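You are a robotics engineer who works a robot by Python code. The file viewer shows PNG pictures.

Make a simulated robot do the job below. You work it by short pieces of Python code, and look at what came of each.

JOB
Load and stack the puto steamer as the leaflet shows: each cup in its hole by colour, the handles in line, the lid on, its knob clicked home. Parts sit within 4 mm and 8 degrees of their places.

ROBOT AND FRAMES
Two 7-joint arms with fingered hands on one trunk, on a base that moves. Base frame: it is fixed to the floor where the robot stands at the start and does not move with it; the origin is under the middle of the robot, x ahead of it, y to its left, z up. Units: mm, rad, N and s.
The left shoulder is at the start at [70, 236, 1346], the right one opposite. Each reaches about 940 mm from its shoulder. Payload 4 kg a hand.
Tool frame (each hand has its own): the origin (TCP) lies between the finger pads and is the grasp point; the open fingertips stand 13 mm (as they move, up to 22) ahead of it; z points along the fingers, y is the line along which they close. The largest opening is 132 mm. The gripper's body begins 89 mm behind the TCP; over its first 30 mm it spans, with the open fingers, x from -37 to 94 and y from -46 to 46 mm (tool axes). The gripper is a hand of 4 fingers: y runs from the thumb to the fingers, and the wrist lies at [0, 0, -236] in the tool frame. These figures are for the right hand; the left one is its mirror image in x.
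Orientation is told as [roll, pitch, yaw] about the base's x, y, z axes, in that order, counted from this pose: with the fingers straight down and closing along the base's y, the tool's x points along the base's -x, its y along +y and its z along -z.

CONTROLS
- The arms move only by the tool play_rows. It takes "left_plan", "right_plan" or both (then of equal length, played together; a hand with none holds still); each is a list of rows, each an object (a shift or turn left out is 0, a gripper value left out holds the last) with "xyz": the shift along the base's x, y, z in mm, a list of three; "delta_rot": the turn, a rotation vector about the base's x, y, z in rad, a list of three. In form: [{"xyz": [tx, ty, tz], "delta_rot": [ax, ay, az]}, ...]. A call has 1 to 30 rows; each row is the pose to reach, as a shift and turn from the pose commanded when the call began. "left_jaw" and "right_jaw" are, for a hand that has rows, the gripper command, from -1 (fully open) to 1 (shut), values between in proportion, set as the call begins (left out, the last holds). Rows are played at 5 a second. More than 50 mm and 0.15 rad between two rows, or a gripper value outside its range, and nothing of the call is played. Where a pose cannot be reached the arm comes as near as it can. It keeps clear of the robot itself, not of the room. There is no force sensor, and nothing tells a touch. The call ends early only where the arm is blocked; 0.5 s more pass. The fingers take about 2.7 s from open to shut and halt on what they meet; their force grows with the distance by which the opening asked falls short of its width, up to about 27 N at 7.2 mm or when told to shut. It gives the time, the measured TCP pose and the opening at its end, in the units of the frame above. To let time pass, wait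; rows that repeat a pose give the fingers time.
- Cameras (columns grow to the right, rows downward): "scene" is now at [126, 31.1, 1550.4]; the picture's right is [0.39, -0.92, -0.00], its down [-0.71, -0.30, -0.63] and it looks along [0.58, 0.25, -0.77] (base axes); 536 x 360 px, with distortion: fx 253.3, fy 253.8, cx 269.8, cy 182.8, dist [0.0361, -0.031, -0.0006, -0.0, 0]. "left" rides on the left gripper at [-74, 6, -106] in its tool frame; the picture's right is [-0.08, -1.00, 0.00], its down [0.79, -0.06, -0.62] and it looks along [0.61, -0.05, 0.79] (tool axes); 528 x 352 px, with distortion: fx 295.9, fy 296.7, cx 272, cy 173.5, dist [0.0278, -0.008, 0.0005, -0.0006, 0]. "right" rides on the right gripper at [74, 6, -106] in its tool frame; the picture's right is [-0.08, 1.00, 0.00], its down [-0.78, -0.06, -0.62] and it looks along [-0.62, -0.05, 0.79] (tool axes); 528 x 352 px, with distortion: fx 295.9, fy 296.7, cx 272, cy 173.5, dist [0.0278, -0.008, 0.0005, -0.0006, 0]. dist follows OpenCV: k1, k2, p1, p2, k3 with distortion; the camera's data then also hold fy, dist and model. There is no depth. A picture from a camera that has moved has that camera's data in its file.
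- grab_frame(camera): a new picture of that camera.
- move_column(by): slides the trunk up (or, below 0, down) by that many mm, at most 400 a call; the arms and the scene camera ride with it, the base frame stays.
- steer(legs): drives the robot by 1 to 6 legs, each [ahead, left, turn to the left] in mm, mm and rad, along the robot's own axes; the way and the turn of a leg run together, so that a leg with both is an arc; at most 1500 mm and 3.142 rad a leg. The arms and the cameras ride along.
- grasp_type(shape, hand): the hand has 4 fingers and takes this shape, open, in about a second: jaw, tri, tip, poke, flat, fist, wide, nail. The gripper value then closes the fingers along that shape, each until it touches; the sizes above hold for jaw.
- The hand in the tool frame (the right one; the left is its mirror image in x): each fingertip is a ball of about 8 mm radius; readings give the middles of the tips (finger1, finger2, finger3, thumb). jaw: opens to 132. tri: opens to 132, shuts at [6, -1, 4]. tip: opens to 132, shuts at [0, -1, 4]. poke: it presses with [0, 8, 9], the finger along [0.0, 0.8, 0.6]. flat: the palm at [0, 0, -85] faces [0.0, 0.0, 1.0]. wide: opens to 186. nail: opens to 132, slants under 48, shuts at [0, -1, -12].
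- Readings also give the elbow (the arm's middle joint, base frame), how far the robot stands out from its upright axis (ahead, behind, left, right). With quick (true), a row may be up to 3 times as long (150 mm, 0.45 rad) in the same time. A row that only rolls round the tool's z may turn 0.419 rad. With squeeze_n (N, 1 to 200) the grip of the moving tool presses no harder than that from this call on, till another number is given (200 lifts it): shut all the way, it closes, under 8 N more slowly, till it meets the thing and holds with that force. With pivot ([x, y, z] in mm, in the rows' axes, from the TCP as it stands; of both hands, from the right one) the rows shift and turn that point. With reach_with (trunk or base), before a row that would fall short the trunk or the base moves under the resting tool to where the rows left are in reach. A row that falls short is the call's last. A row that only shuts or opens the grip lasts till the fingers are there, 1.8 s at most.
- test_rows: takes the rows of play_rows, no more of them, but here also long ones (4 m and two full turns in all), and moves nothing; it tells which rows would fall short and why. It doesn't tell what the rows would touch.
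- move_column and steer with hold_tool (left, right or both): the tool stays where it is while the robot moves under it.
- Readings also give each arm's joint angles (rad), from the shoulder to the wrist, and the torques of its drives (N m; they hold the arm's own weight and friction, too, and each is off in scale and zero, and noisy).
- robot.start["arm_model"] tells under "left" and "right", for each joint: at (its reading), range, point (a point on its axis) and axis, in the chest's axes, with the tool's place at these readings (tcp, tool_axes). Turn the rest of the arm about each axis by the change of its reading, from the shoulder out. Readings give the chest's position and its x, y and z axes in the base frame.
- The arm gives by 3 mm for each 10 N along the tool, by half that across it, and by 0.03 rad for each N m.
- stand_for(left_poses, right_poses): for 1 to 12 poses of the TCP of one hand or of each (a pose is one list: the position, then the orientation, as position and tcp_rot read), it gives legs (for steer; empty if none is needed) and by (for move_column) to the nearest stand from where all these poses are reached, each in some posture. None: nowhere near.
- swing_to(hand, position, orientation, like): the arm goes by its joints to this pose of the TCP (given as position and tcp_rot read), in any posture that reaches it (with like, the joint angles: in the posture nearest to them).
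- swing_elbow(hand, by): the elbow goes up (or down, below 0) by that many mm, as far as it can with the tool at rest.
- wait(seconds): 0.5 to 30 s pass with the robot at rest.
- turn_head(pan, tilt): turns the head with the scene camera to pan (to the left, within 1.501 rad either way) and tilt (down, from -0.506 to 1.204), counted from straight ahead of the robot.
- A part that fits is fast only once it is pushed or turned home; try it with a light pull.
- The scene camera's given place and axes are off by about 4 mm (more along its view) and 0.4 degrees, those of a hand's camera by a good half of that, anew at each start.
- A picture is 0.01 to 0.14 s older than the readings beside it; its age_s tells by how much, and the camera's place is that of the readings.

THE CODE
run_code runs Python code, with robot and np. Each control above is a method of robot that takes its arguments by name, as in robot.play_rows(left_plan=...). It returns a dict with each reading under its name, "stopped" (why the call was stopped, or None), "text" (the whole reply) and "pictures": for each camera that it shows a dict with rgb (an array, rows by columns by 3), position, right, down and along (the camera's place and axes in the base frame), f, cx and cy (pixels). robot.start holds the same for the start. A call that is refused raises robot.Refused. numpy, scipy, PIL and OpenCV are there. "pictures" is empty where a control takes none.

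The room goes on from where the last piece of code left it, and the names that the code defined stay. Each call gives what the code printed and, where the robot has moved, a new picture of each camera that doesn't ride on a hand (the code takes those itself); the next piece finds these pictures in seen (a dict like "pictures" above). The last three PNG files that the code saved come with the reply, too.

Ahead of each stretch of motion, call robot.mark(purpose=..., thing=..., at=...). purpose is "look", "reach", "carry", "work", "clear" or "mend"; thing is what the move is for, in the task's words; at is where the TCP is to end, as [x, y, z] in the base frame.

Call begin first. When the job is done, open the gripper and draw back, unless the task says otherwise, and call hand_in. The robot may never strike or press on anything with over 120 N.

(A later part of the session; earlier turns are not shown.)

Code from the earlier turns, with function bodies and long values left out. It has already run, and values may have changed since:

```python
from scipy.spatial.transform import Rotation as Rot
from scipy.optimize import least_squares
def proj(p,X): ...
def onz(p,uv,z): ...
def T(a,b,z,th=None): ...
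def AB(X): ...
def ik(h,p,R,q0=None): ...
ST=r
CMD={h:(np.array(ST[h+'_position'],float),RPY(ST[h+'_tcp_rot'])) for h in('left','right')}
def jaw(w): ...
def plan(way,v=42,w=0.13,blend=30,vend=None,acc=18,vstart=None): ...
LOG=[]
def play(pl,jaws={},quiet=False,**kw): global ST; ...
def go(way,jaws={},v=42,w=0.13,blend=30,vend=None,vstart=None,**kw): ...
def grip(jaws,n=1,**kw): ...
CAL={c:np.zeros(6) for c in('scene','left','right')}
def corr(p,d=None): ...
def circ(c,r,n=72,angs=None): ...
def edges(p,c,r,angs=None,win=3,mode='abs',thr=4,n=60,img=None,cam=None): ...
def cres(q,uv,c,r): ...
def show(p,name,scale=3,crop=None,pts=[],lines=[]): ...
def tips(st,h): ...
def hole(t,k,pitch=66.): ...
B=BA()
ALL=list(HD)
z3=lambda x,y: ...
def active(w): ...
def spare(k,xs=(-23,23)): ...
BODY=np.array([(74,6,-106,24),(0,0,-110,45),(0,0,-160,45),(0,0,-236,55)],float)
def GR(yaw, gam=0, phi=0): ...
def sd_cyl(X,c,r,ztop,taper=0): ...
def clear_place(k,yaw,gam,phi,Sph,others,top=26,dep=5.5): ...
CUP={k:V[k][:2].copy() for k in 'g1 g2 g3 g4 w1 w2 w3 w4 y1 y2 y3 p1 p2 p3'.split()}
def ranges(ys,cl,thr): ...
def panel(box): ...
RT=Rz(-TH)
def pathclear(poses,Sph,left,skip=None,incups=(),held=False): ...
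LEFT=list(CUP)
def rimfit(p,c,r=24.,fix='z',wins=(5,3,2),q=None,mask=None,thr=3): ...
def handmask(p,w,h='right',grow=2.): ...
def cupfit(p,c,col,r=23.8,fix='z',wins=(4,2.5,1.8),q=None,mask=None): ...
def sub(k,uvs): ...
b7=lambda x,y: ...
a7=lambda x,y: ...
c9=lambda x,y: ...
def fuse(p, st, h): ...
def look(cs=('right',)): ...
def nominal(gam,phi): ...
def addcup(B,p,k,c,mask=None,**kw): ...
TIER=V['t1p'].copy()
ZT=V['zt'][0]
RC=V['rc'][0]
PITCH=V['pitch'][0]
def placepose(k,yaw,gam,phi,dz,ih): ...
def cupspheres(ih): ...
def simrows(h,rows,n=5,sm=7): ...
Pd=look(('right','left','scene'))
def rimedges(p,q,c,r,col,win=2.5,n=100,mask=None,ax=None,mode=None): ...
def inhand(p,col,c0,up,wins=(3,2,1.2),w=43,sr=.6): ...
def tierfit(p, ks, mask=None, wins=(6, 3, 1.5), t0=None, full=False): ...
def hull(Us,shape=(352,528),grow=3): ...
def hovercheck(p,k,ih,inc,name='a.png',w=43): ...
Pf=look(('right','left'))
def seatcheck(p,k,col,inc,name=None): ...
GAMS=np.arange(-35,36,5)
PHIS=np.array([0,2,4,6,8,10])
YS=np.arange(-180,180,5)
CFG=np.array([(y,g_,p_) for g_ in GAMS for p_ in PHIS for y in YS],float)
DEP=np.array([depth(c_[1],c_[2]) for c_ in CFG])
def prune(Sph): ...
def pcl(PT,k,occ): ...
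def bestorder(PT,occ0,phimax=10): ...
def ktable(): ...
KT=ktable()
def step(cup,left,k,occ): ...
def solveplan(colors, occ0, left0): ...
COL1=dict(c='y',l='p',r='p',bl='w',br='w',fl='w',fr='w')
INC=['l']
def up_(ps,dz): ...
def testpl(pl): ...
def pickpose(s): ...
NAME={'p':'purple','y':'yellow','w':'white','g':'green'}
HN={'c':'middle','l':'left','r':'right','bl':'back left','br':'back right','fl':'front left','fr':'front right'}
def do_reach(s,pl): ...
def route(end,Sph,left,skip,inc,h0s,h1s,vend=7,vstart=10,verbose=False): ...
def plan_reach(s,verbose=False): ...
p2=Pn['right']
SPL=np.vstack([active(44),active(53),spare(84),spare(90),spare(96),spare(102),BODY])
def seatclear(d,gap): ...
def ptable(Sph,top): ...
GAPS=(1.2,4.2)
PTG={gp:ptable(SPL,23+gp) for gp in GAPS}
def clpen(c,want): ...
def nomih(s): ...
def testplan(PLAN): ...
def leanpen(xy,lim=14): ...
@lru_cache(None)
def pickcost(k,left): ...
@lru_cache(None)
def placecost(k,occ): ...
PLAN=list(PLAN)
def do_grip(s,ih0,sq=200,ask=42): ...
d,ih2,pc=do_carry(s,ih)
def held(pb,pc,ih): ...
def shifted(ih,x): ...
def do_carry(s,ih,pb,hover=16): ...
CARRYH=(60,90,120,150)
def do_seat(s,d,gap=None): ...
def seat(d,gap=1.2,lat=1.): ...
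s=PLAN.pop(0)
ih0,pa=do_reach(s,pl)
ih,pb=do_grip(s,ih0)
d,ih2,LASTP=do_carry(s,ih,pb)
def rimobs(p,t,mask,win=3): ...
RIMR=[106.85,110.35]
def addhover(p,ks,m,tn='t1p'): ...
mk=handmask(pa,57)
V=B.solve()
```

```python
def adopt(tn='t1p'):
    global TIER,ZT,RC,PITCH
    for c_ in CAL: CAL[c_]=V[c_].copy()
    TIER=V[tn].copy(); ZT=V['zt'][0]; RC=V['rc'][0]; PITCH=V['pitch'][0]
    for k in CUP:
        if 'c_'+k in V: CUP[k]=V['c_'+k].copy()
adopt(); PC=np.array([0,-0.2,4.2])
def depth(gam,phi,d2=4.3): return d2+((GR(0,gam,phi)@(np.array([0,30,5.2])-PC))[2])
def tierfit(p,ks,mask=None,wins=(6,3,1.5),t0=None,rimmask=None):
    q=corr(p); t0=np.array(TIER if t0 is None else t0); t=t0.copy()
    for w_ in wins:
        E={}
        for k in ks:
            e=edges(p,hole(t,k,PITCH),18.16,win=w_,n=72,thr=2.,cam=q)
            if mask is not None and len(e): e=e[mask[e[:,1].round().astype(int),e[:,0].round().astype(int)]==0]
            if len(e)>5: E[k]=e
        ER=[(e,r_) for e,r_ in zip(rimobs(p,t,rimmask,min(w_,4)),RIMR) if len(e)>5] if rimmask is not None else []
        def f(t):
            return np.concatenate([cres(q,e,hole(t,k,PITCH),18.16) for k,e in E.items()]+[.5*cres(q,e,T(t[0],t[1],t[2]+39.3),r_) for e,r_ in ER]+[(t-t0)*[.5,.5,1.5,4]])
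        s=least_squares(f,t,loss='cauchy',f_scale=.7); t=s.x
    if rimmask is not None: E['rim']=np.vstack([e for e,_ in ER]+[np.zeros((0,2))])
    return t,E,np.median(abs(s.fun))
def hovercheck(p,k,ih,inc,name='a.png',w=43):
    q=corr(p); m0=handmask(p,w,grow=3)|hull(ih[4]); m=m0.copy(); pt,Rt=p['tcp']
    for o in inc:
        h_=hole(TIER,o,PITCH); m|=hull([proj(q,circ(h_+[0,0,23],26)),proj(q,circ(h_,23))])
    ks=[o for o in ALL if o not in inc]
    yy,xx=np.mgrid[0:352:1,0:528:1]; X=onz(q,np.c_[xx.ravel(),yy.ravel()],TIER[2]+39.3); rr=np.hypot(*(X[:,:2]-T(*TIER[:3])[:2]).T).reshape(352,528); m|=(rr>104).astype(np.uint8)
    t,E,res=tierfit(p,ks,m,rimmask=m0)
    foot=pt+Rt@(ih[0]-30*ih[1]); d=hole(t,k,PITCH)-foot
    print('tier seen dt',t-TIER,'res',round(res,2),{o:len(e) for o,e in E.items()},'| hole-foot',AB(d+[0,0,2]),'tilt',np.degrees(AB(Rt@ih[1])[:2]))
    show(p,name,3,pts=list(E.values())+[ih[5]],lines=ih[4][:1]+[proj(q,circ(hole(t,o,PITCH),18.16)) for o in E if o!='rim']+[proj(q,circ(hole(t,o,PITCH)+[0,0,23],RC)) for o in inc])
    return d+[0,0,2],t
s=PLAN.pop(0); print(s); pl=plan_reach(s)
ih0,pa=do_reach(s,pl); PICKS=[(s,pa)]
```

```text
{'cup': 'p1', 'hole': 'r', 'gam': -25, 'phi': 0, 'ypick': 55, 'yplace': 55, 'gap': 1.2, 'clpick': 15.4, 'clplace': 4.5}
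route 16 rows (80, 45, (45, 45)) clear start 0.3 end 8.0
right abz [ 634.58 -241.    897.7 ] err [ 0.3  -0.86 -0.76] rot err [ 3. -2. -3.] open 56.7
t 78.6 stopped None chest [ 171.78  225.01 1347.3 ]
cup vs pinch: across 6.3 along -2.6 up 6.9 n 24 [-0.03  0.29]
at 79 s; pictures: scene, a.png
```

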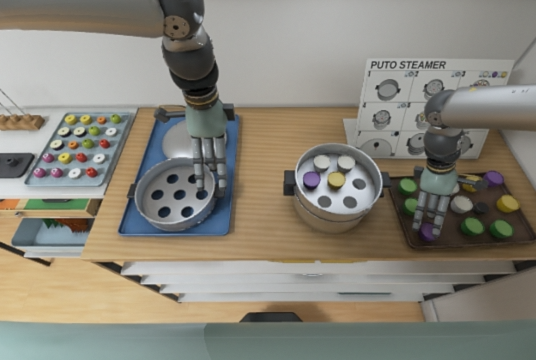

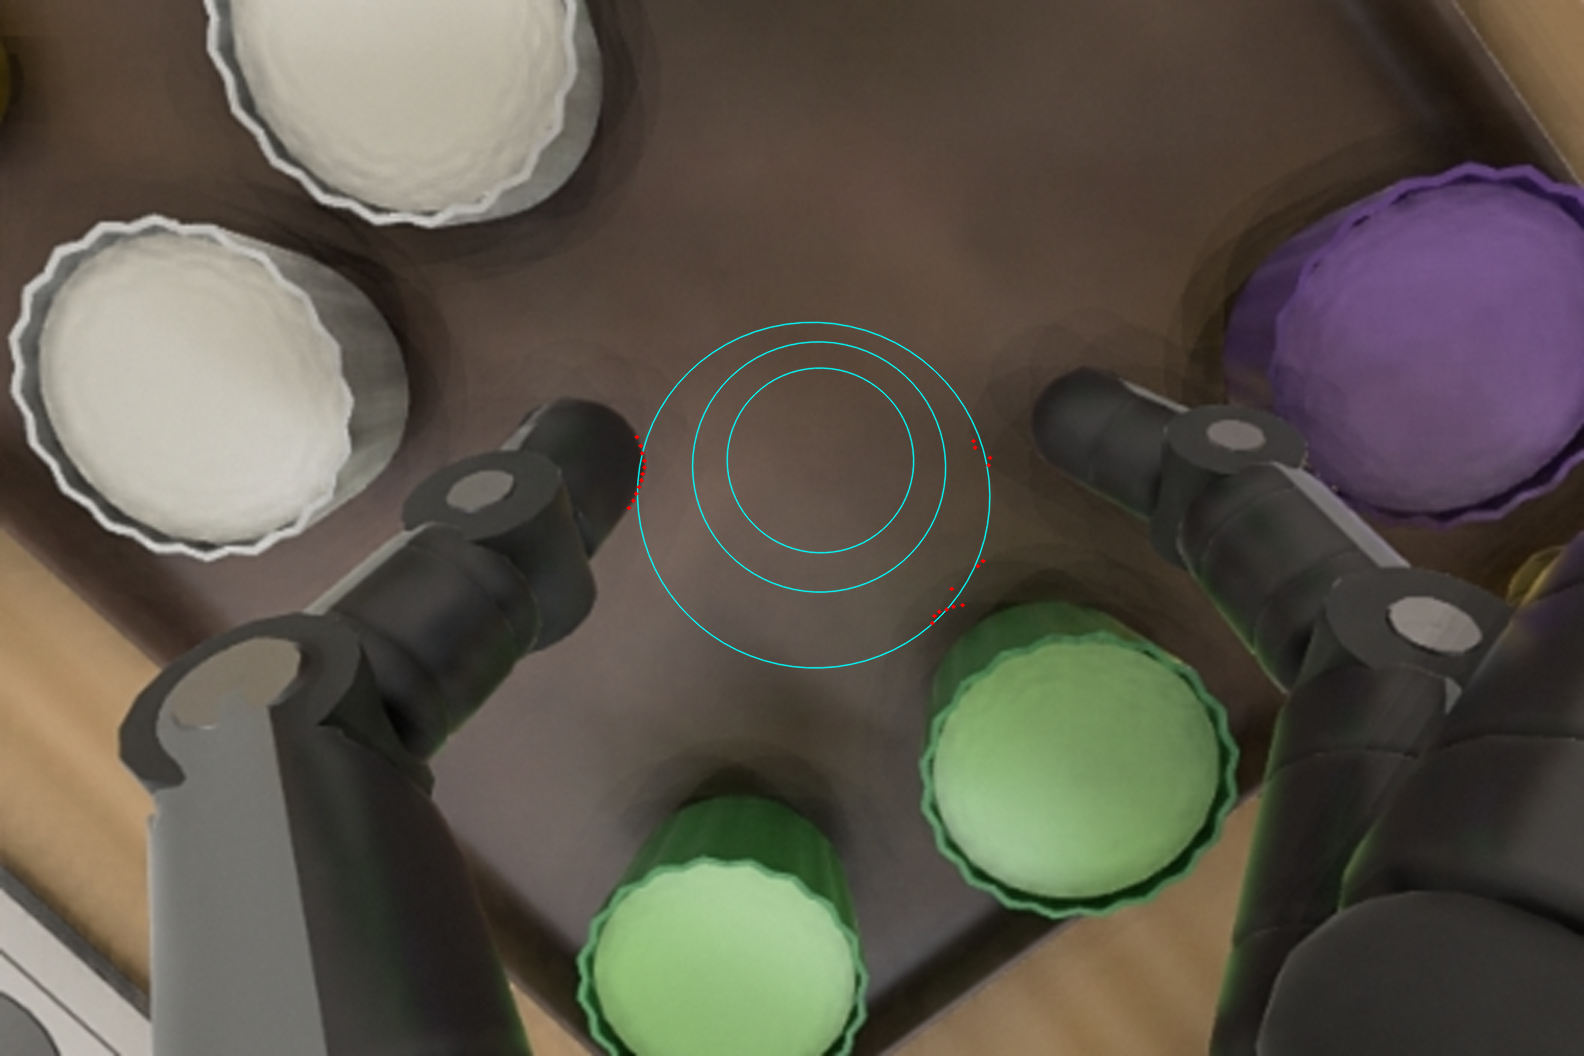

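```python
cur=CMD['right']; CMD['right']=LOG[-2][0]['right']
ps=simrows('right',pl['right'],n=3,sm=5); CMD['right']=cur
for nm,S_ in(('active',active(57.5)),('spare',spare(102))):
    print(nm,np.array([(sd_cyl((S_[:,:3]@R.T+p)@RT.T,CUP['p1'],24.3,ZT,.12)-S_[:,3]).min() for p,R in ps[-26:]]).round())
q=corr(pa); c=onz(q,z3(1460,345),ZT); mk=handmask(pa,57)
o=cupfit(pa,c,'p',r=RC,fix='zr',wins=(5,3,2,1.5),mask=mk); print('p1 now',AB(o[0]),len(o[2]),o[3].std())
o2=cupfit(pa,o[0],'p',r=RC,fix='r',wins=(2,1.5),mask=mk); print('free z',AB(o2[0]))
ln=[proj(q,circ(o[0],RC)),proj(q,circ(o[0]-[0,0,23],20.8))]+[proj(q,circ(T(*CUP[k],ZT),RC)) for k in('w2','w3','g1','g2')]
show(pa,'a.png',3,pts=[o[2]],lines=ln)
Sx=look(('scene',))['scene']; qs=corr(Sx)
show(Sx,'b.png',9,(380,150,536,255),lines=[proj(qs,circ(T(*CUP[k],ZT),RC)) for k in LEFT if k!='p1']+[proj(qs,circ(o[0],RC))])
print(ST['right_fingertips'],[AB(x) for x in tips(ST,'right')])
```

```text
active [106.  97.  88.  79.  71.  63.  56.  50.  45.  41.  37.  33.  28.  23.  18.  14.  10.   7.   5.   4.   4.   4.   4.   4.   4.   4.]
spare [141. 135. 130. 125. 120. 115. 110. 105.  99.  94.  89.  84.  79.  75.  71.  67.  63.  60.  58.  56.  55.  54.  53.  52.  52.  52.]
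p1 now [ 561.02 -198.84  898.35] 32 0.8975211632878635
free z [ 559.11 -197.99  894.53]
[[23.7, 103.3, -13.3], [-0.2, 36.2, 5.5], [-23.4, 103.0, -12.5], [0.1, -38.0, 3.8]] [array([ 540.96, -194.53,  919.72]), array([ 603.76, -221.89,  892.62]), array([ 565.64, -160.03,  899.23]), array([ 664.67, -264.27,  894.29])]
at 79 s; pictures: a.png, b.png
```

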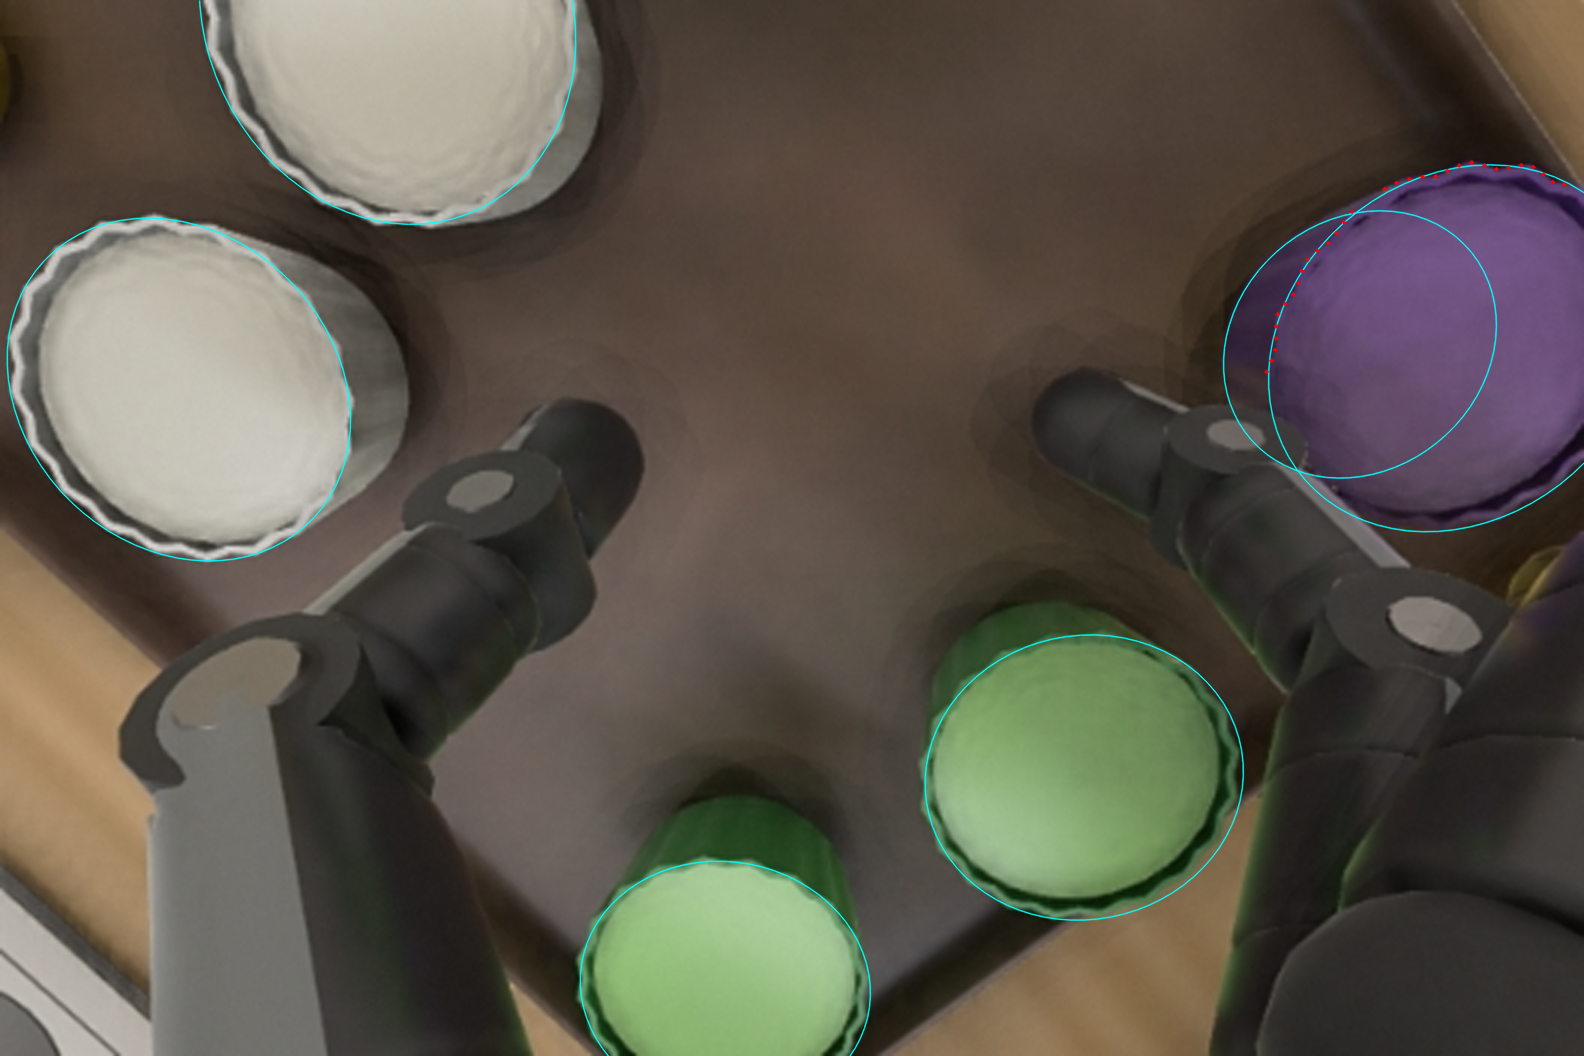

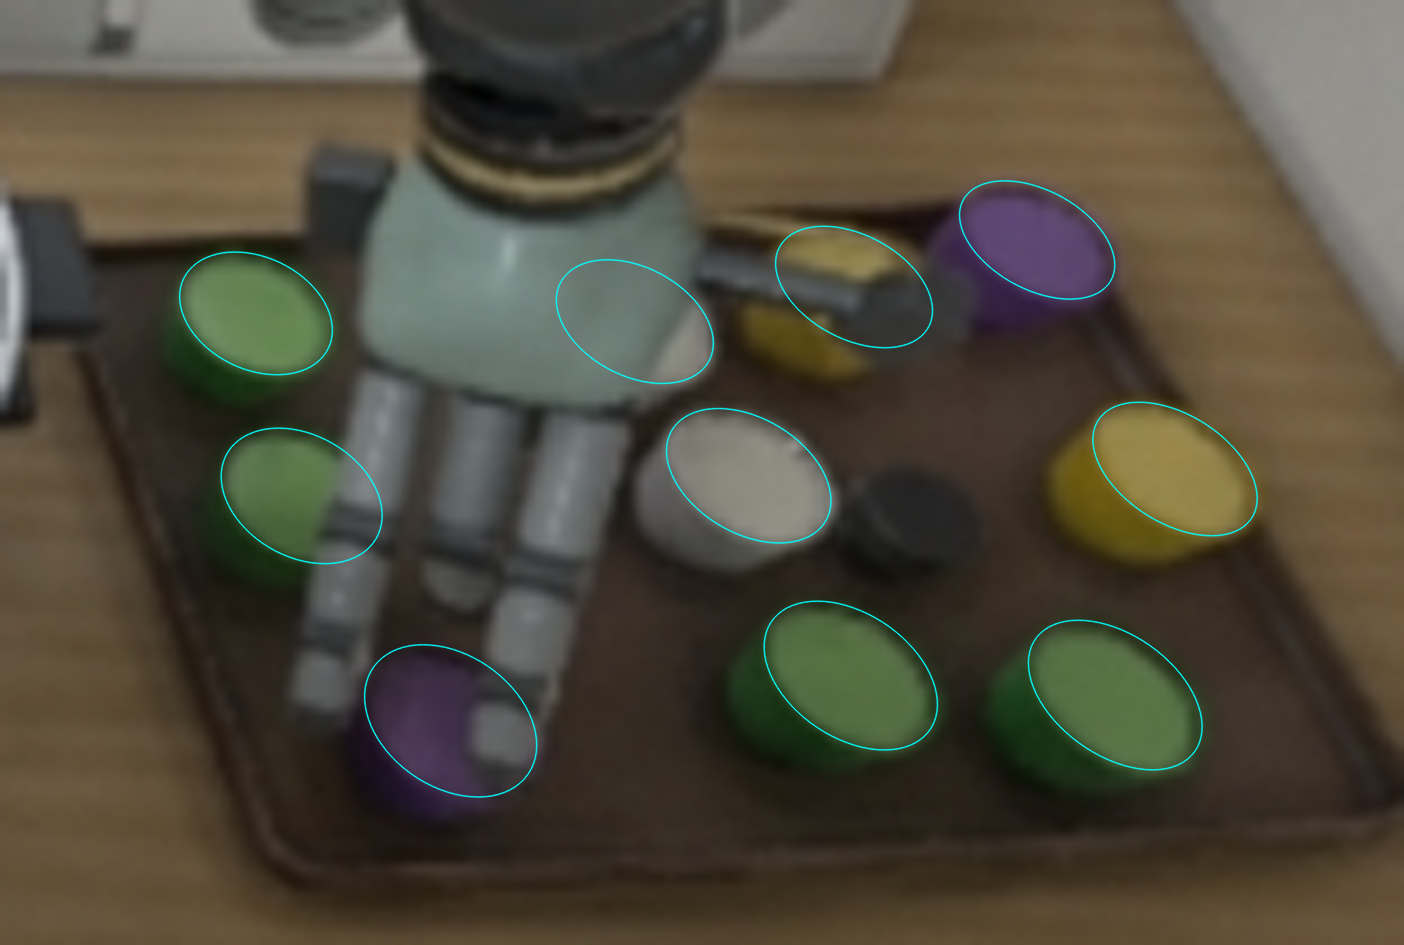

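```python
end=pl['right'][-1]
for p,R in pl['right']: print((end[1].T@(p-end[0])).round(1),AB(p-end[0]).round(1),np.degrees(Rot.from_matrix(R@end[1].T).magnitude()).round(1))
print(LOG[-2][1]['right_joint angles'],LOG[-1][1]['right_joint angles'],LOG[-2][1]['right_elbow'],LOG[-1][1]['right_elbow'])
print(LOG[-1][1]['text'])
print([ (r_['clock'],r_['right_joint angles']) for c_,r_ in LOG[-8:]])
```

```text
[-202.8   72.  -195.9] [ 93.9 259.7  91.8] 62.4
[-195.3   72.  -212. ] [ 93.9 259.7 109.6] 62.4
[-182.6   71.6 -235.7] [ 93.4 258.3 136.5] 62.4
[-159.7   66.6 -241. ] [ 86.9 240.2 150.9] 58.5
[-137.2   58.7 -219.9] [ 76.5 211.7 141.4] 50.8
[-113.2   49.7 -192.5] [ 64.8 179.2 126.6] 43.0
[ -89.8   40.9 -165.5] [ 53.3 147.4 112.1] 35.4
[ -65.8   31.9 -138.1] [ 41.6 114.9  97.3] 27.6
[ -42.3   23.1 -111.1] [30.1 83.1 82.8] 20.0
[-20.3  14.8 -85.8] [19.3 53.2 69.2] 12.8
[ -2.3   8.  -64.7] [10.4 28.7 57.6] 6.7
[  7.6   3.7 -48.5] [ 4.8 13.2 47.1] 1.6
[ 11.9   0.6 -31.1] [ 0.8  2.3 33.2] 0.0
[  7.1  -0.  -15.3] [ 0.   0.  16.9] 0.0
[ 2.4 -0.  -5.1] [0.  0.  5.6] 0.0
[0. 0. 0.] [0. 0. 0.] 0.0
[1.888, 0.279, -2.281, 1.66, -1.241, 0.07, -0.749] [1.716, 0.759, -2.391, 1.492, -1.279, 0.054, -0.25] [550.4, 159.8, 1432.2] [559.4, -1.7, 1359.6]
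clock: 78.6
left_position: [470.6, 593.9, 1090.9]
left_tcp_rot: [-0.002, 0.004, 1.994]
left_opening: 67.2
left_shape: tip
left_fingertips: [[-22.8, 98.9, -9.8], [0.1, 41.2, 4.9], [22.7, 99.4, -9.0], [-0.2, -44.0, 3.9]]
left_joint angles: [2.033, 0.464, -2.009, 1.874, -1.234, 0.323, -0.199]
left_joint torques: [15.48, -0.85, 5.13, -2.21, -0.09, 0.13, 0.04]
left_elbow: [241.2, 762.5, 1480.4]
right_position: [677.7, 38.7, 897.7]
right_tcp_rot: [0.0, 0.433, 1.377]
right_opening: 56.7
right_shape: tip
right_fingertips: [[23.7, 103.3, -13.3], [-0.2, 36.2, 5.5], [-23.4, 103.0, -12.5], [0.1, -38.0, 3.8]]
right_joint angles: [1.716, 0.759, -2.391, 1.492, -1.279, 0.054, -0.25]
right_joint torques: [16.33, -1.71, 4.66, -1.69, -0.86, -0.14, -0.11]
right_elbow: [559.4, -1.7, 1359.6]
right joints allow a turn about the tool's z of: [3.316, -2.793]
trunk travel left (down, up): [-826.0, 114.0]
robot x, y, heading: [61.9, 277.2, 0.422]
stands out: [601.0, 288.0, 439.0, 544.0]
chest position: [65.1, 275.5, 1347.3]
chest axes: [[0.9105, 0.4134, -0.0039], [-0.4134, 0.9105, 0.0008], [0.0039, 0.0008, 1.0]]
head pan, tilt: [-0.002, 1.0]
[(60.8, [1.74, 0.529, -2.033, 1.96, -1.136, -0.445, -1.637]), (62.3, [1.74, 0.529, -2.033, 1.96, -1.136, -0.443, -1.635]), (66.1, [1.618, 1.004, -2.136, 1.616, -1.091, -0.354, -1.637]), (67.3, [1.618, 1.005, -2.136, 1.613, -1.087, -0.353, -1.641]), (71.5, [1.916, 0.288, -2.274, 1.682, -1.255, 0.086, -0.745]), (72.6, [1.888, 0.279, -2.283, 1.66, -1.241, 0.07, -0.749]), (74.1, [1.888, 0.279, -2.281, 1.66, -1.241, 0.07, -0.749]), (78.6, [1.716, 0.759, -2.391, 1.492, -1.279, 0.054, -0.25])]
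at 79 s; pictures: none, as the robot has not moved
```

```python
CUP['p1']=(AB(o[0])[:2]+AB(o2[0])[:2])/2
def route(end,Sph,left,skip,inc,h0s,h1s,vend=7,vstart=10,verbose=False,bls=((35,25),(22,25))):
    st=CMD['right']; best=None
    vc=lambda ps,S_:pathclear([up_(ps,z) for z in range(0,60,3)],S_,left,skip,inc).min()
    l0=min(vc(st,Sph),8)-.6; l1=min(vc(end,Sph),8)-.6
    for h0 in h0s:
        for h1 in h1s:
            for bl in bls:
                way={'right':[up_(st,h0),up_(end,h1),end]}; pl=plan(way,blend=list(bl),vend=vend,vstart=vstart,v=42,w=.13); ok=True
                for sm in(3,10):
                    ps=simrows('right',pl['right'],n=3,sm=sm); cl=pathclear(ps,Sph,left,skip,inc); Pp=np.array([p[0] for p in ps])
                    d0=np.linalg.norm(Pp-st[0],axis=1); d1=np.linalg.norm(Pp-end[0],axis=1); h0_=np.hypot(*(Pp-st[0])[:,:2].T); h1_=np.hypot(*(Pp-end[0])[:,:2].T)
                    need=np.where(d0<d1,np.minimum(l0+h0_*.7,15),np.minimum(l1+h1_*1.2,18)); ok&=(cl>=need).all()
                if ok:
                    sc=len(pl['right'])+.002*(h0+h1)-.001*sum(bl)
                    if best is None or sc<best[0]: best=(sc,pl,(h0,h1,bl),cl)
                    break
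    assert best,'no route'
    print('route',len(best[1]['right']),'rows',best[2],'clear start %.1f end %.1f'%(l0+.6,l1+.6))
    if verbose: print(best[3].round())
    return best[1]
HOV=32
def plan_reach(s,h0s=(50,65,80,100),verbose=False):
    Sph=np.vstack([active(57.5),spare(102),BODY])
    print('clear on the way down',pathclear([up_(pickpose(s),z) for z in range(0,HOV,4)],np.vstack([Sph,spare(90)]),LEFT,s['cup'],INC).min().round(1))
    pl=route(up_(pickpose(s),HOV),Sph,LEFT,None,INC,h0s,(20,40,70,100),vend=12,verbose=verbose); assert testpl(pl); return pl
def do_reach(s,pl,purpose='reach'):
    robot.mark(purpose=purpose,thing=NAME[s['cup'][0]]+' cup',at=list(pickpose(s)[0]))
    r=play(pl,{'right':jaw(57.5)}); p=look()['right']; q=corr(p); k=s['cup']; mk=handmask(p,57,grow=0)
    o=cupfit(p,T(*CUP[k],ZT),k[0],r=RC,fix='zr',wins=(5,3,2,1.5),mask=mk); o2=cupfit(p,o[0],k[0],r=RC,fix='r',wins=(1.5,),mask=mk)
    print('cup seen - expected',AB(o[0])[:2]-CUP[k],'free z',round(o2[0][2]-ZT,1),'n',len(o[2]),o[3].std().round(2))
    show(p,'a.png',3,pts=[o[2]],lines=[proj(q,circ(o[0],RC))]+[proj(q,circ(T(*CUP[j],ZT),RC)) for j in LEFT if j!=k and np.linalg.norm(CUP[j]-CUP[k])<130])
    PICKS.append((s,p,list(LEFT))); return o,p
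def do_down(s,o,p):
    assert len(o[2])>55 and np.linalg.norm(AB(o[0])[:2]-CUP[s['cup']])<5
    CUP[s['cup']]=AB(o[0])[:2]; tp=pickpose(s); off=.3*(CMD['right'][0]-p['tcp'][0]); tp=(tp[0]+off,tp[1])
    r=go({'right':[up_(tp,20),tp]},v=13,blend=4,vend=5,vstart=14); p=look()['right']; c0,up=nominal(s['gam'],s['phi'])
    ih=inhand(p,s['cup'][0],c0,up,wins=(4,2.5,1.5),w=57,sr=.3); dd=ih[0]-c0; ex=np.cross([0,1,0],up); ex/=np.linalg.norm(ex)
    print('cup vs pinch: across %.1f along %.1f up %.1f'%(dd@ex,dd[1],dd@up),'n',ih[3],ih[2])
    assert ih[3]>120 and abs(dd).max()<3.5
    return ih,p
PICKS=[]
pl=plan_reach(s,h0s=(45,55),verbose=True)
o,ph=do_reach(s,pl,'mend')
```

```text
clear on the way down 11.6
route 7 rows (45, 20, (35, 25)) clear start 6.4 end 8.0
[ 6.  6.  6.  7.  7.  7.  8.  9. 11. 14. 17. 19. 20. 21. 24. 27. 30. 32. 33. 34. 33. 32. 30. 29. 28. 27. 25. 24. 23. 22. 22. 22. 22.]
right abz [ 561.27 -196.22  931.8 ] err [0.35 0.63 1.34] rot err [1. 1. 0.] open 56.7
t 80.4 stopped None chest [ 172.3   226.42 1344.6 ]
cup seen - expected [-0.61  0.31] free z -0.1 n 100 0.53
at 80 s; pictures: scene, a.png
```

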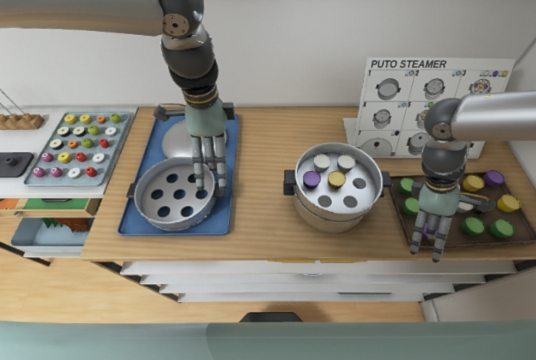

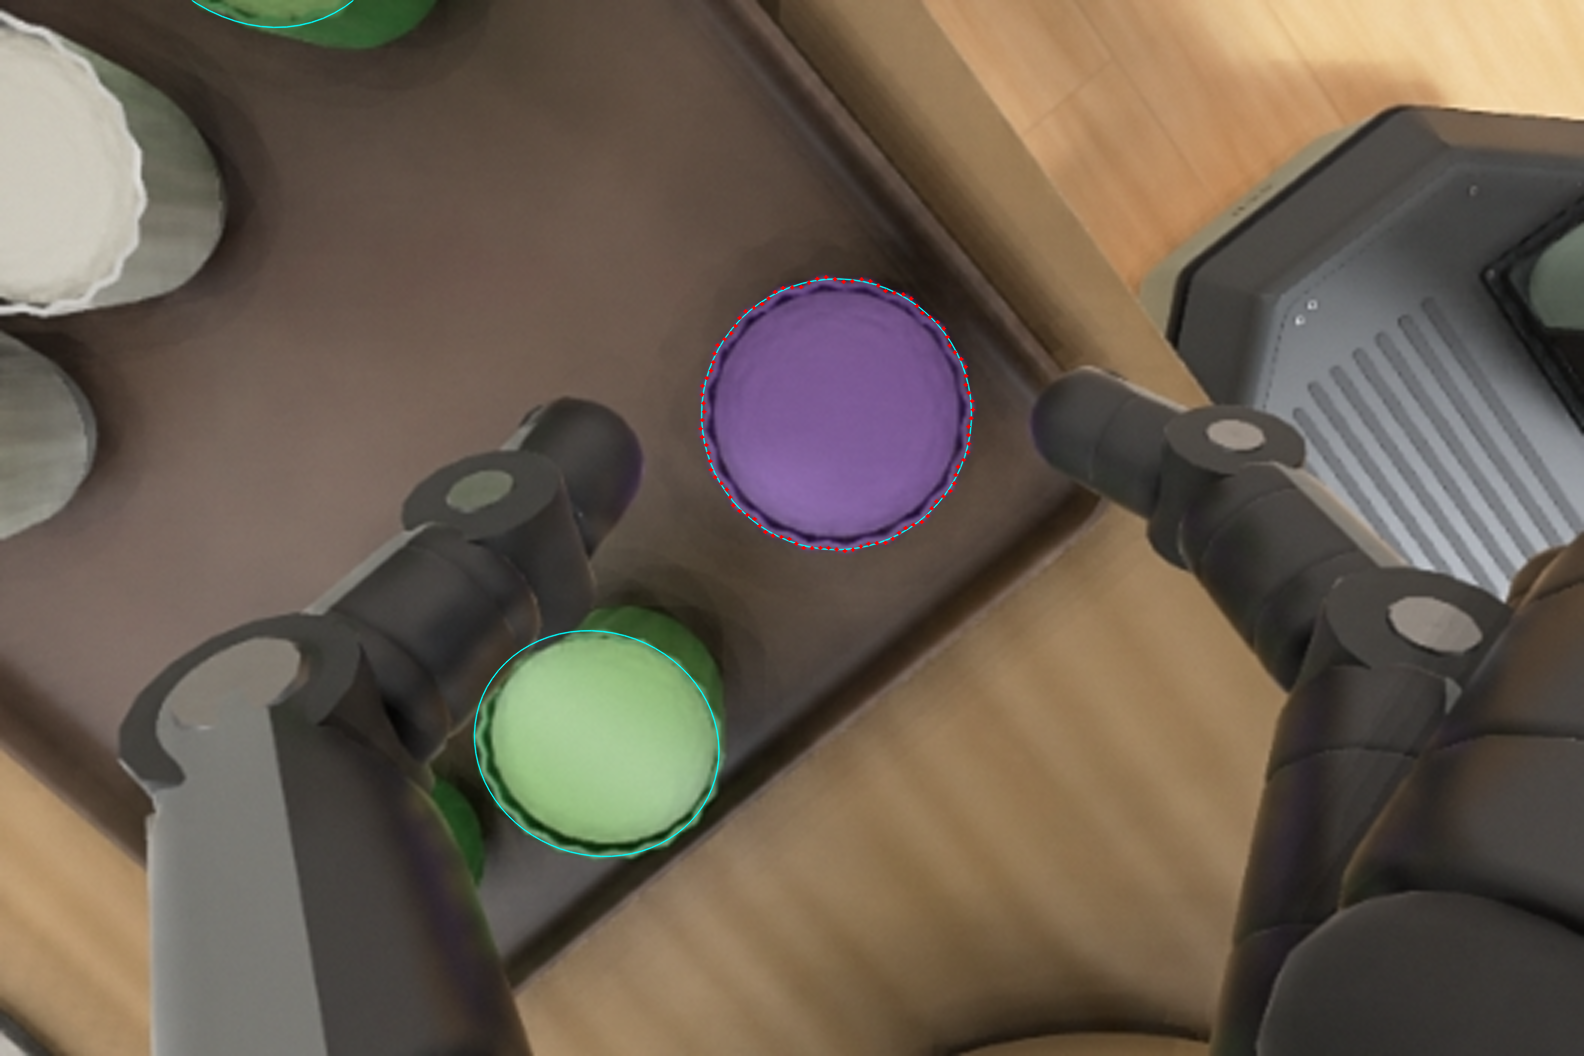

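```python
def do_carry(s,ih,pb,hover=16):
    gp_=(s['hole'],s['yplace'],s['gam'],s['phi'])
    Sph=np.vstack([active(44),spare(84),spare(90),spare(102),BODY,cupspheres(ih)]); end=placepose(*gp_,hover,ih)
    left=[k for k in LEFT if k!=s['cup']]
    pl=route(end,Sph,left,None,INC,CARRYH,(60,72,85),vend=5.5,vstart=8,bls=((45,28),(25,28))); assert testpl(pl)
    robot.mark(purpose='carry',thing=NAME[s['cup'][0]]+' cup into the '+HN[s['hole']]+' hole',at=list(placepose(*gp_,0,ih)[0]))
    r=play(pl); LEFT.remove(s['cup']); p=look()['right']
    x=held(pb,p,ih); ih2=shifted(ih,x); print('spare',r['right_fingertips'][0],r['right_fingertips'][2])
    d,t=hovercheck(p,s['hole'],ih2,INC); print('clear at seat (grip, open, spare 78..102)',seatclear(d,s['gap'])); return d,ih2,p
def do_grip(s,ih0,sq=200,ask=42):
    c0,up=nominal(s['gam'],s['phi'])
    r=grip({'right':jaw(ask)},squeeze_n=sq); p=look()['right']
    ih=inhand(p,s['cup'][0],ih0[0],ih0[1]); print('gripped',ih[0],'vs nominal',ih[0]-c0,'tilt',ih[2],'spare',r['right_fingertips'][0],r['right_fingertips'][2])
    assert 39.5<r['right_opening']<46 and abs(ih[2]).max()<4 and abs(ih[0]-c0).max()<3.5
    return ih,p
robot.mark(purpose='reach',thing='purple cup',at=list(pickpose(s)[0]))
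ih0,pa=do_down(s,o,ph); ih,pb=do_grip(s,ih0)
d,ih2,LASTP=do_carry(s,ih,pb)
```

```text
right abz [ 560.02 -197.3   898.  ] err [-0.31 -0.72 -0.07] rot err [-0.  4.  1.] open 56.7
t 81.5 stopped None chest [ 172.25  226.55 1344.6 ]
cup vs pinch: across 0.5 along -0.3 up -0.1 n 160 [0.27 0.2 ]
right abz [ 560.06 -197.21  898.2 ] err [-0.27 -0.63  0.13] rot err [ 3.  2. -1.] open 42.1
t 83.0 stopped None chest [ 172.16  226.59 1344.6 ]
gripped [0.75 0.32 0.93] vs nominal [-0.68  0.52 -0.2 ] tilt [ 0.38 -0.12] spare [23.2, 93.8, -4.1] [-23.7, 93.0, -4.1]
route 15 rows (90, 85, (45, 28)) clear start -0.6 end 7.8
right abz [670.09 -12.63 998.  ] err [-0.39 -0.55 -0.28] rot err [ 1.  1. -5.] open 43.2
t 87.0 stopped None chest [ 171.82  227.07 1346.7 ]
image shift px [-0.31 -0.04 -0.   -0.01 -0.01 -0.04] match 0.93
spare [22.5, 88.3, -0.6] [-22.0, 88.1, -1.6]
tier seen dt [-0.04  0.04  0.55  0.18] res 0.09 {'fr': 42, 'rim': 73} | hole-foot [ 0.68  0.44 -7.61] tilt [-0.34  0.43]
clear at seat (grip, open, spare 78..102) [7.4, 3.6, 3.3, 6.0, 9.7, 7.6, 6.9]
at 87 s; pictures: scene, a.png
```

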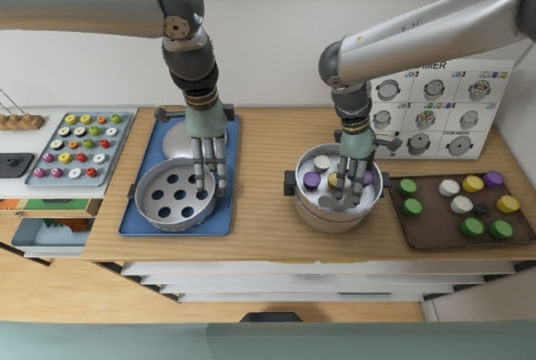

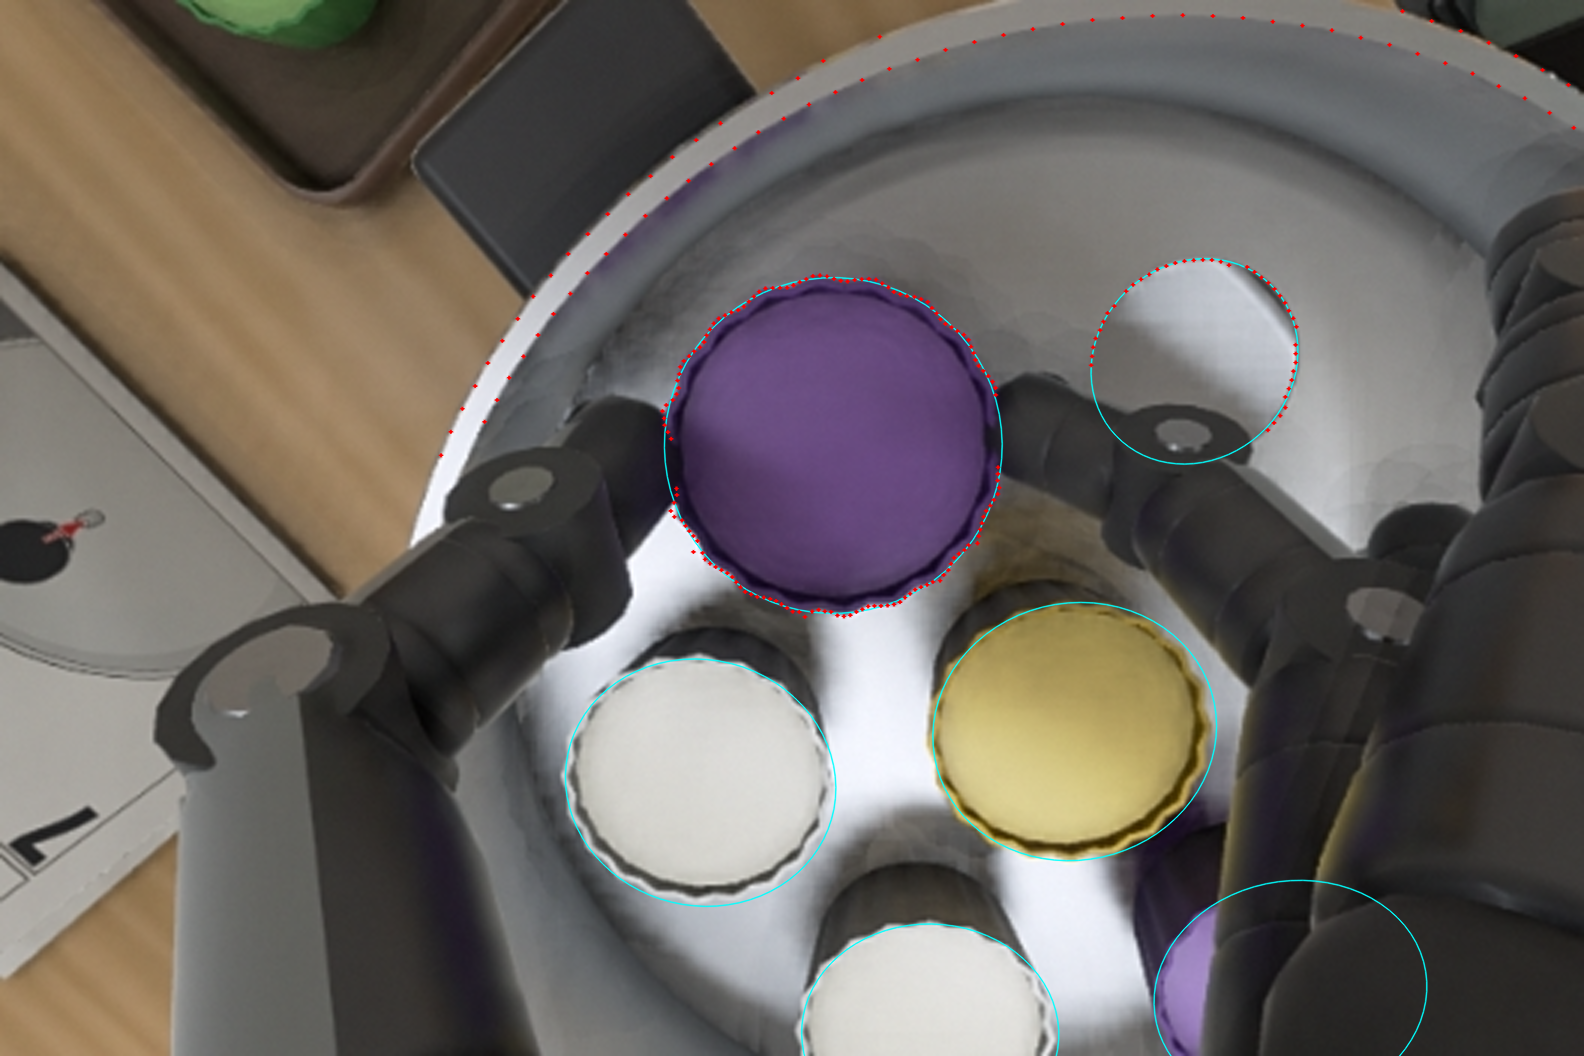

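```python
Pn=do_seat(s,d)
cost,PL=solveplan(COL1,INC,LEFT); PLAN=list(PL); print(PLAN)
```

```text
right abz [670.7  -12.25 982.7 ] err [-0.01 -0.38 -0.29] rot err [-0.  2. -5.] open 43.2
t 88.0 stopped None chest [ 171.82  227.07 1346.7 ]
[22.5, 88.3, -0.6] [-22.0, 88.1, -1.6]
right abz [670.65 -12.12 983.  ] err [-0.06 -0.24  0.01] rot err [ 1.  1. -5.] open 51.8
t 89.5 stopped None chest [ 171.73  227.11 1346.7 ]
[{'cup': 'w3', 'hole': 'fr', 'gam': -15, 'phi': 4, 'ypick': 25, 'yplace': 0, 'gap': 4.2, 'clpick': 8.3, 'clplace': 2.4}, {'cup': 'w2', 'hole': 'fl', 'gam': -25, 'phi': 10, 'ypick': 135, 'yplace': 150, 'gap': 4.2, 'clpick': 8.3, 'clplace': 1.4}]
at 90 s; pictures: scene, b.png, c.png
```

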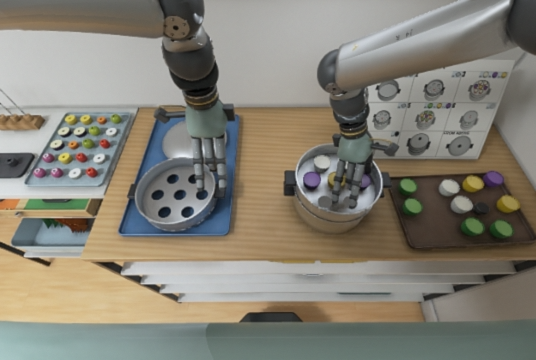

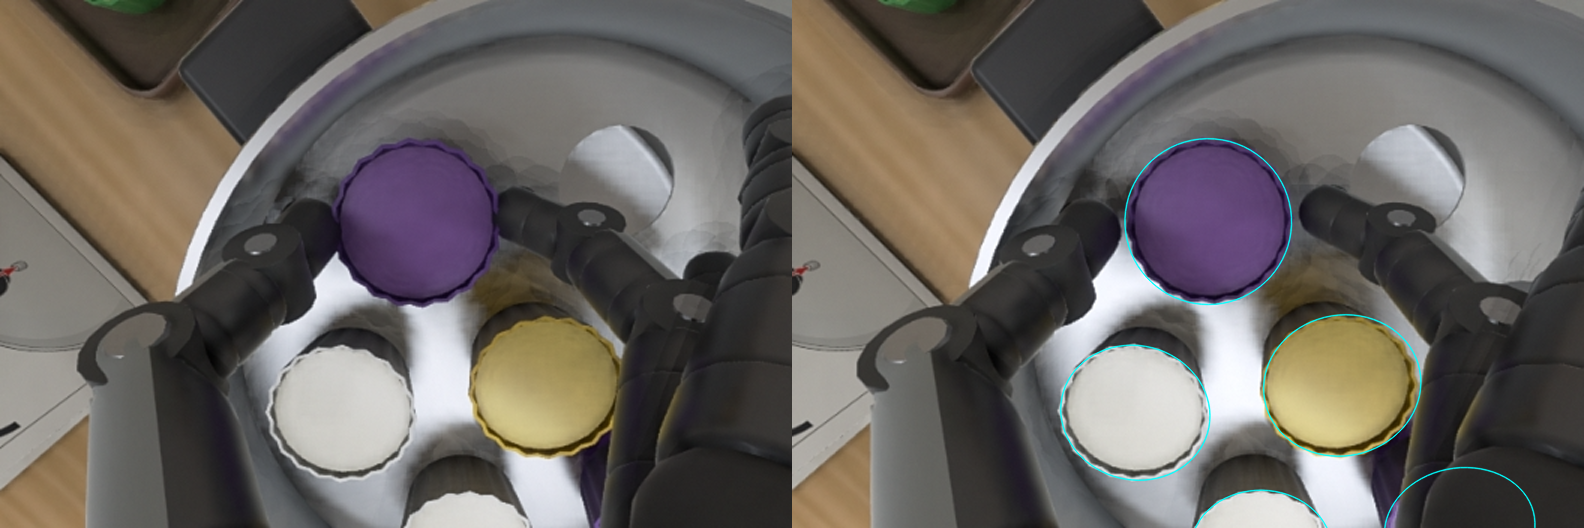

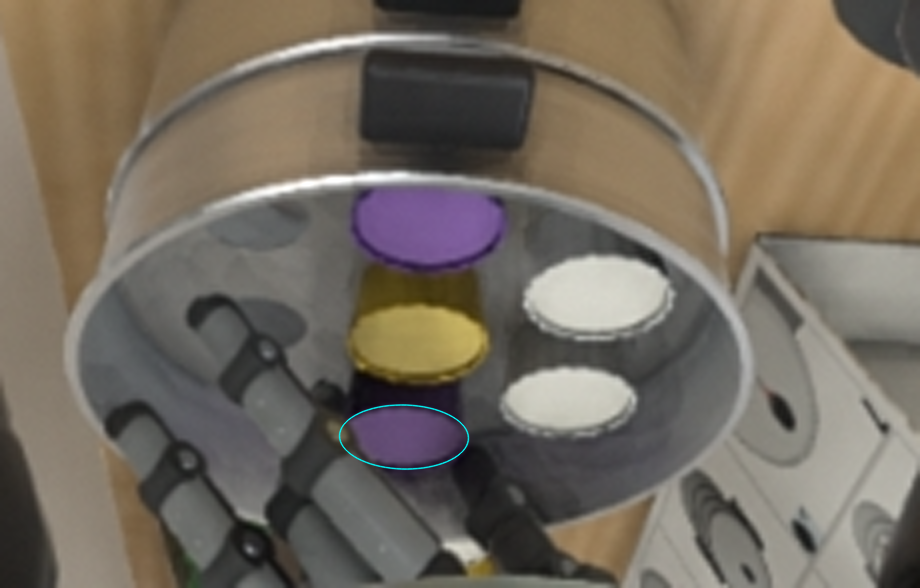

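```python
def sd_tier(X):
    rr=np.hypot(X[...,0],X[...,1]); dr=abs(rr-108.5)-2.0; dz=X[...,2]-39.3
    d=np.where((dr>0)&(dz>0),np.hypot(dr,dz),np.maximum(dr,dz))
    d=np.minimum(d,np.where(rr<109,X[...,2],99))
    q=np.stack([abs(X[...,0])-23,abs(abs(X[...,1])-124)-15,abs(X[...,2]-22.3)-4],-1)
    return np.minimum(d,np.linalg.norm(np.maximum(q,0),axis=-1)+np.minimum(q.max(-1),0))
def retable():
    global DEP,PTG,KT
    DEP=np.array([depth(c_[1],c_[2]) for c_ in CFG]); PTG={gp:ptable(SPL,23+gp) for gp in GAPS}; KT=ktable(); placecost.cache_clear(); pickcost.cache_clear()
retable()
cost,PL=solveplan(COL1,INC,LEFT); PLAN=list(PL); print(cost,*PLAN,sep='\n')
for k,occ in(('fr',INC),('fl',INC),('fr',INC+['fl']),('fl',INC+['fr'])):
    cl=pcl(PTG[4.2],k,occ); ii=np.argsort(-cl)[:7]; print(k,len(occ),[(round(float(cl[i]),1),CFG[i].astype(int).tolist()) for i in ii])
for s_ in PLAN:
    print([round(float(clear_place(s_['hole'],s_['yplace'],s_['gam'],s_['phi'],S_,[k for k in ALL if k!=s_['hole'] and (k in INC or s_ is PLAN[1])],top=27.2,dep=depth(s_['gam'],s_['phi']))),1) for S_ in(active(44),active(53),spare(84),spare(90),spare(96),spare(102))])
testplan(PLAN)
```

```text
419.4819911104429
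{'cup': 'w3', 'hole': 'fr', 'gam': -15, 'phi': 4, 'ypick': 25, 'yplace': 0, 'gap': 4.2, 'clpick': 7.8, 'clplace': 2.5}
{'cup': 'w2', 'hole': 'fl', 'gam': -20, 'phi': 10, 'ypick': 140, 'yplace': 150, 'gap': 4.2, 'clpick': 7.2, 'clplace': 2.0}
fr 5 [(5.4, [10, -35, 8]), (5.4, [10, -35, 10]), (4.9, [10, -30, 10]), (4.6, [5, -25, 6]), (4.2, [5, -30, 4]), (3.8, [5, -30, 6]), (3.5, [15, -35, 10])]
fl 5 [(5.4, [170, 35, 8]), (5.4, [170, 35, 10]), (4.9, [170, 30, 10]), (4.6, [175, 25, 6]), (4.2, [175, 30, 4]), (3.8, [175, 30, 6]), (3.5, [165, 35, 10])]
fr 6 [(2.0, [-150, -20, 10]), (2.0, [30, 20, 10]), (1.2, [-150, -25, 8]), (1.2, [30, 25, 8]), (1.1, [-150, -15, 10]), (1.1, [30, 15, 10]), (1.1, [-150, -25, 10])]
fl 6 [(2.0, [-30, 20, 10]), (2.0, [150, -20, 10]), (1.2, [-30, 25, 8]), (1.2, [150, -25, 8]), (1.1, [-30, 15, 10]), (1.1, [150, -15, 10]), (1.1, [-30, 25, 10])]
[6.1, 2.7, 3.9, 0.6, 0.6, 4.5]
[4.5, 3.1, 2.0, 2.2, 5.5, 11.7]
w3 fr every row is in reach
right 
w2 fl every row is in reach
right
at 90 s; pictures: scene
```

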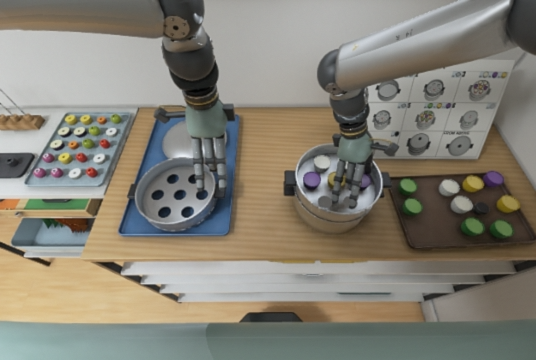

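```python
i0=list(GAMS).index(-25); i1=list(PHIS).index(6)
for k in('w3','w2'):
    cl=pickcost(k,tuple(LEFT))[2][i0,i1]; print(k,ranges(YS,cl,6))
alt=dict(PLAN[0],gam=-25,phi=6,yplace=5,ypick=50)
testplan([alt,dict(alt,ypick=40),dict(alt,ypick=60)])
pp=placepose('fr',5,-25,6,0,nomih(alt))
Rch=np.array(ST['chest axes']).T; pch=np.array(ST['chest position'])
def ikw(ps,h='right',q0=None):
    q,e=ik(h,Rch.T@(ps[0]-pch),Rch.T@ps[1],ST[h+'_joint angles'] if q0 is None else q0); return q,round(e,1)
for z in(0,50,90): print(ikw(up_(pp,z)))
```

```text
w3 -150..-140(11.0) 25..50(13.4)
w2 -180..-180(8.7) -35..-25(9.3) 35..65(11.5) 175..175(10.7)
w3 fr every row is in reach
right 
w3 fr right hand would fall short: row 2, 4 (row 2: joint 3, 5 at its end (1 is at the shoulder); short by 21.0 mm and 0.017 rad; another posture of the arm reaches the last pose; with reach_with the robot looks for a place from which the rows are in reach)
right 
w3 fr every row is in reach
right 
(array([ 1.8 ,  0.55, -2.2 ,  1.63, -1.22,  0.59,  0.96]), np.float64(0.0))
(array([ 1.9 ,  0.57, -2.18,  1.67, -1.28,  0.66,  0.97]), np.float64(0.0))
(array([ 1.98,  0.57, -2.17,  1.7 , -1.34,  0.72,  0.96]), np.float64(0.0))
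at 90 s; pictures: scene
```

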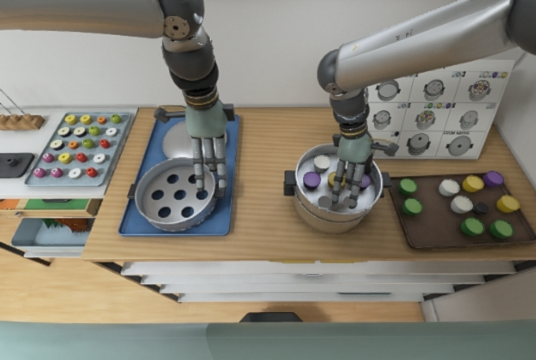

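```python
PLAN[0]=dict(alt,gap=3.5)
s=PLAN.pop(0); print(s); pl=plan_reach(s)
o,ph=do_reach(s,pl)
```

```text
{'cup': 'w3', 'hole': 'fr', 'gam': -25, 'phi': 6, 'ypick': 50, 'yplace': 5, 'gap': 3.5, 'clpick': 7.8, 'clplace': 2.5}
clear on the way down 7.6
route 13 rows (80, 20, (35, 25)) clear start 1.9 end 8.0
right abz [ 644.57 -317.96  929.2 ] err [-0.1   0.67  1.61] rot err [-1. -3. -1.] open 57.0
t 93.4 stopped None chest [ 171.7   224.83 1348.3 ]
cup seen - expected [-0.18  0.69] free z 0.0 n 100 0.56
at 93 s; pictures: scene, a.png
```

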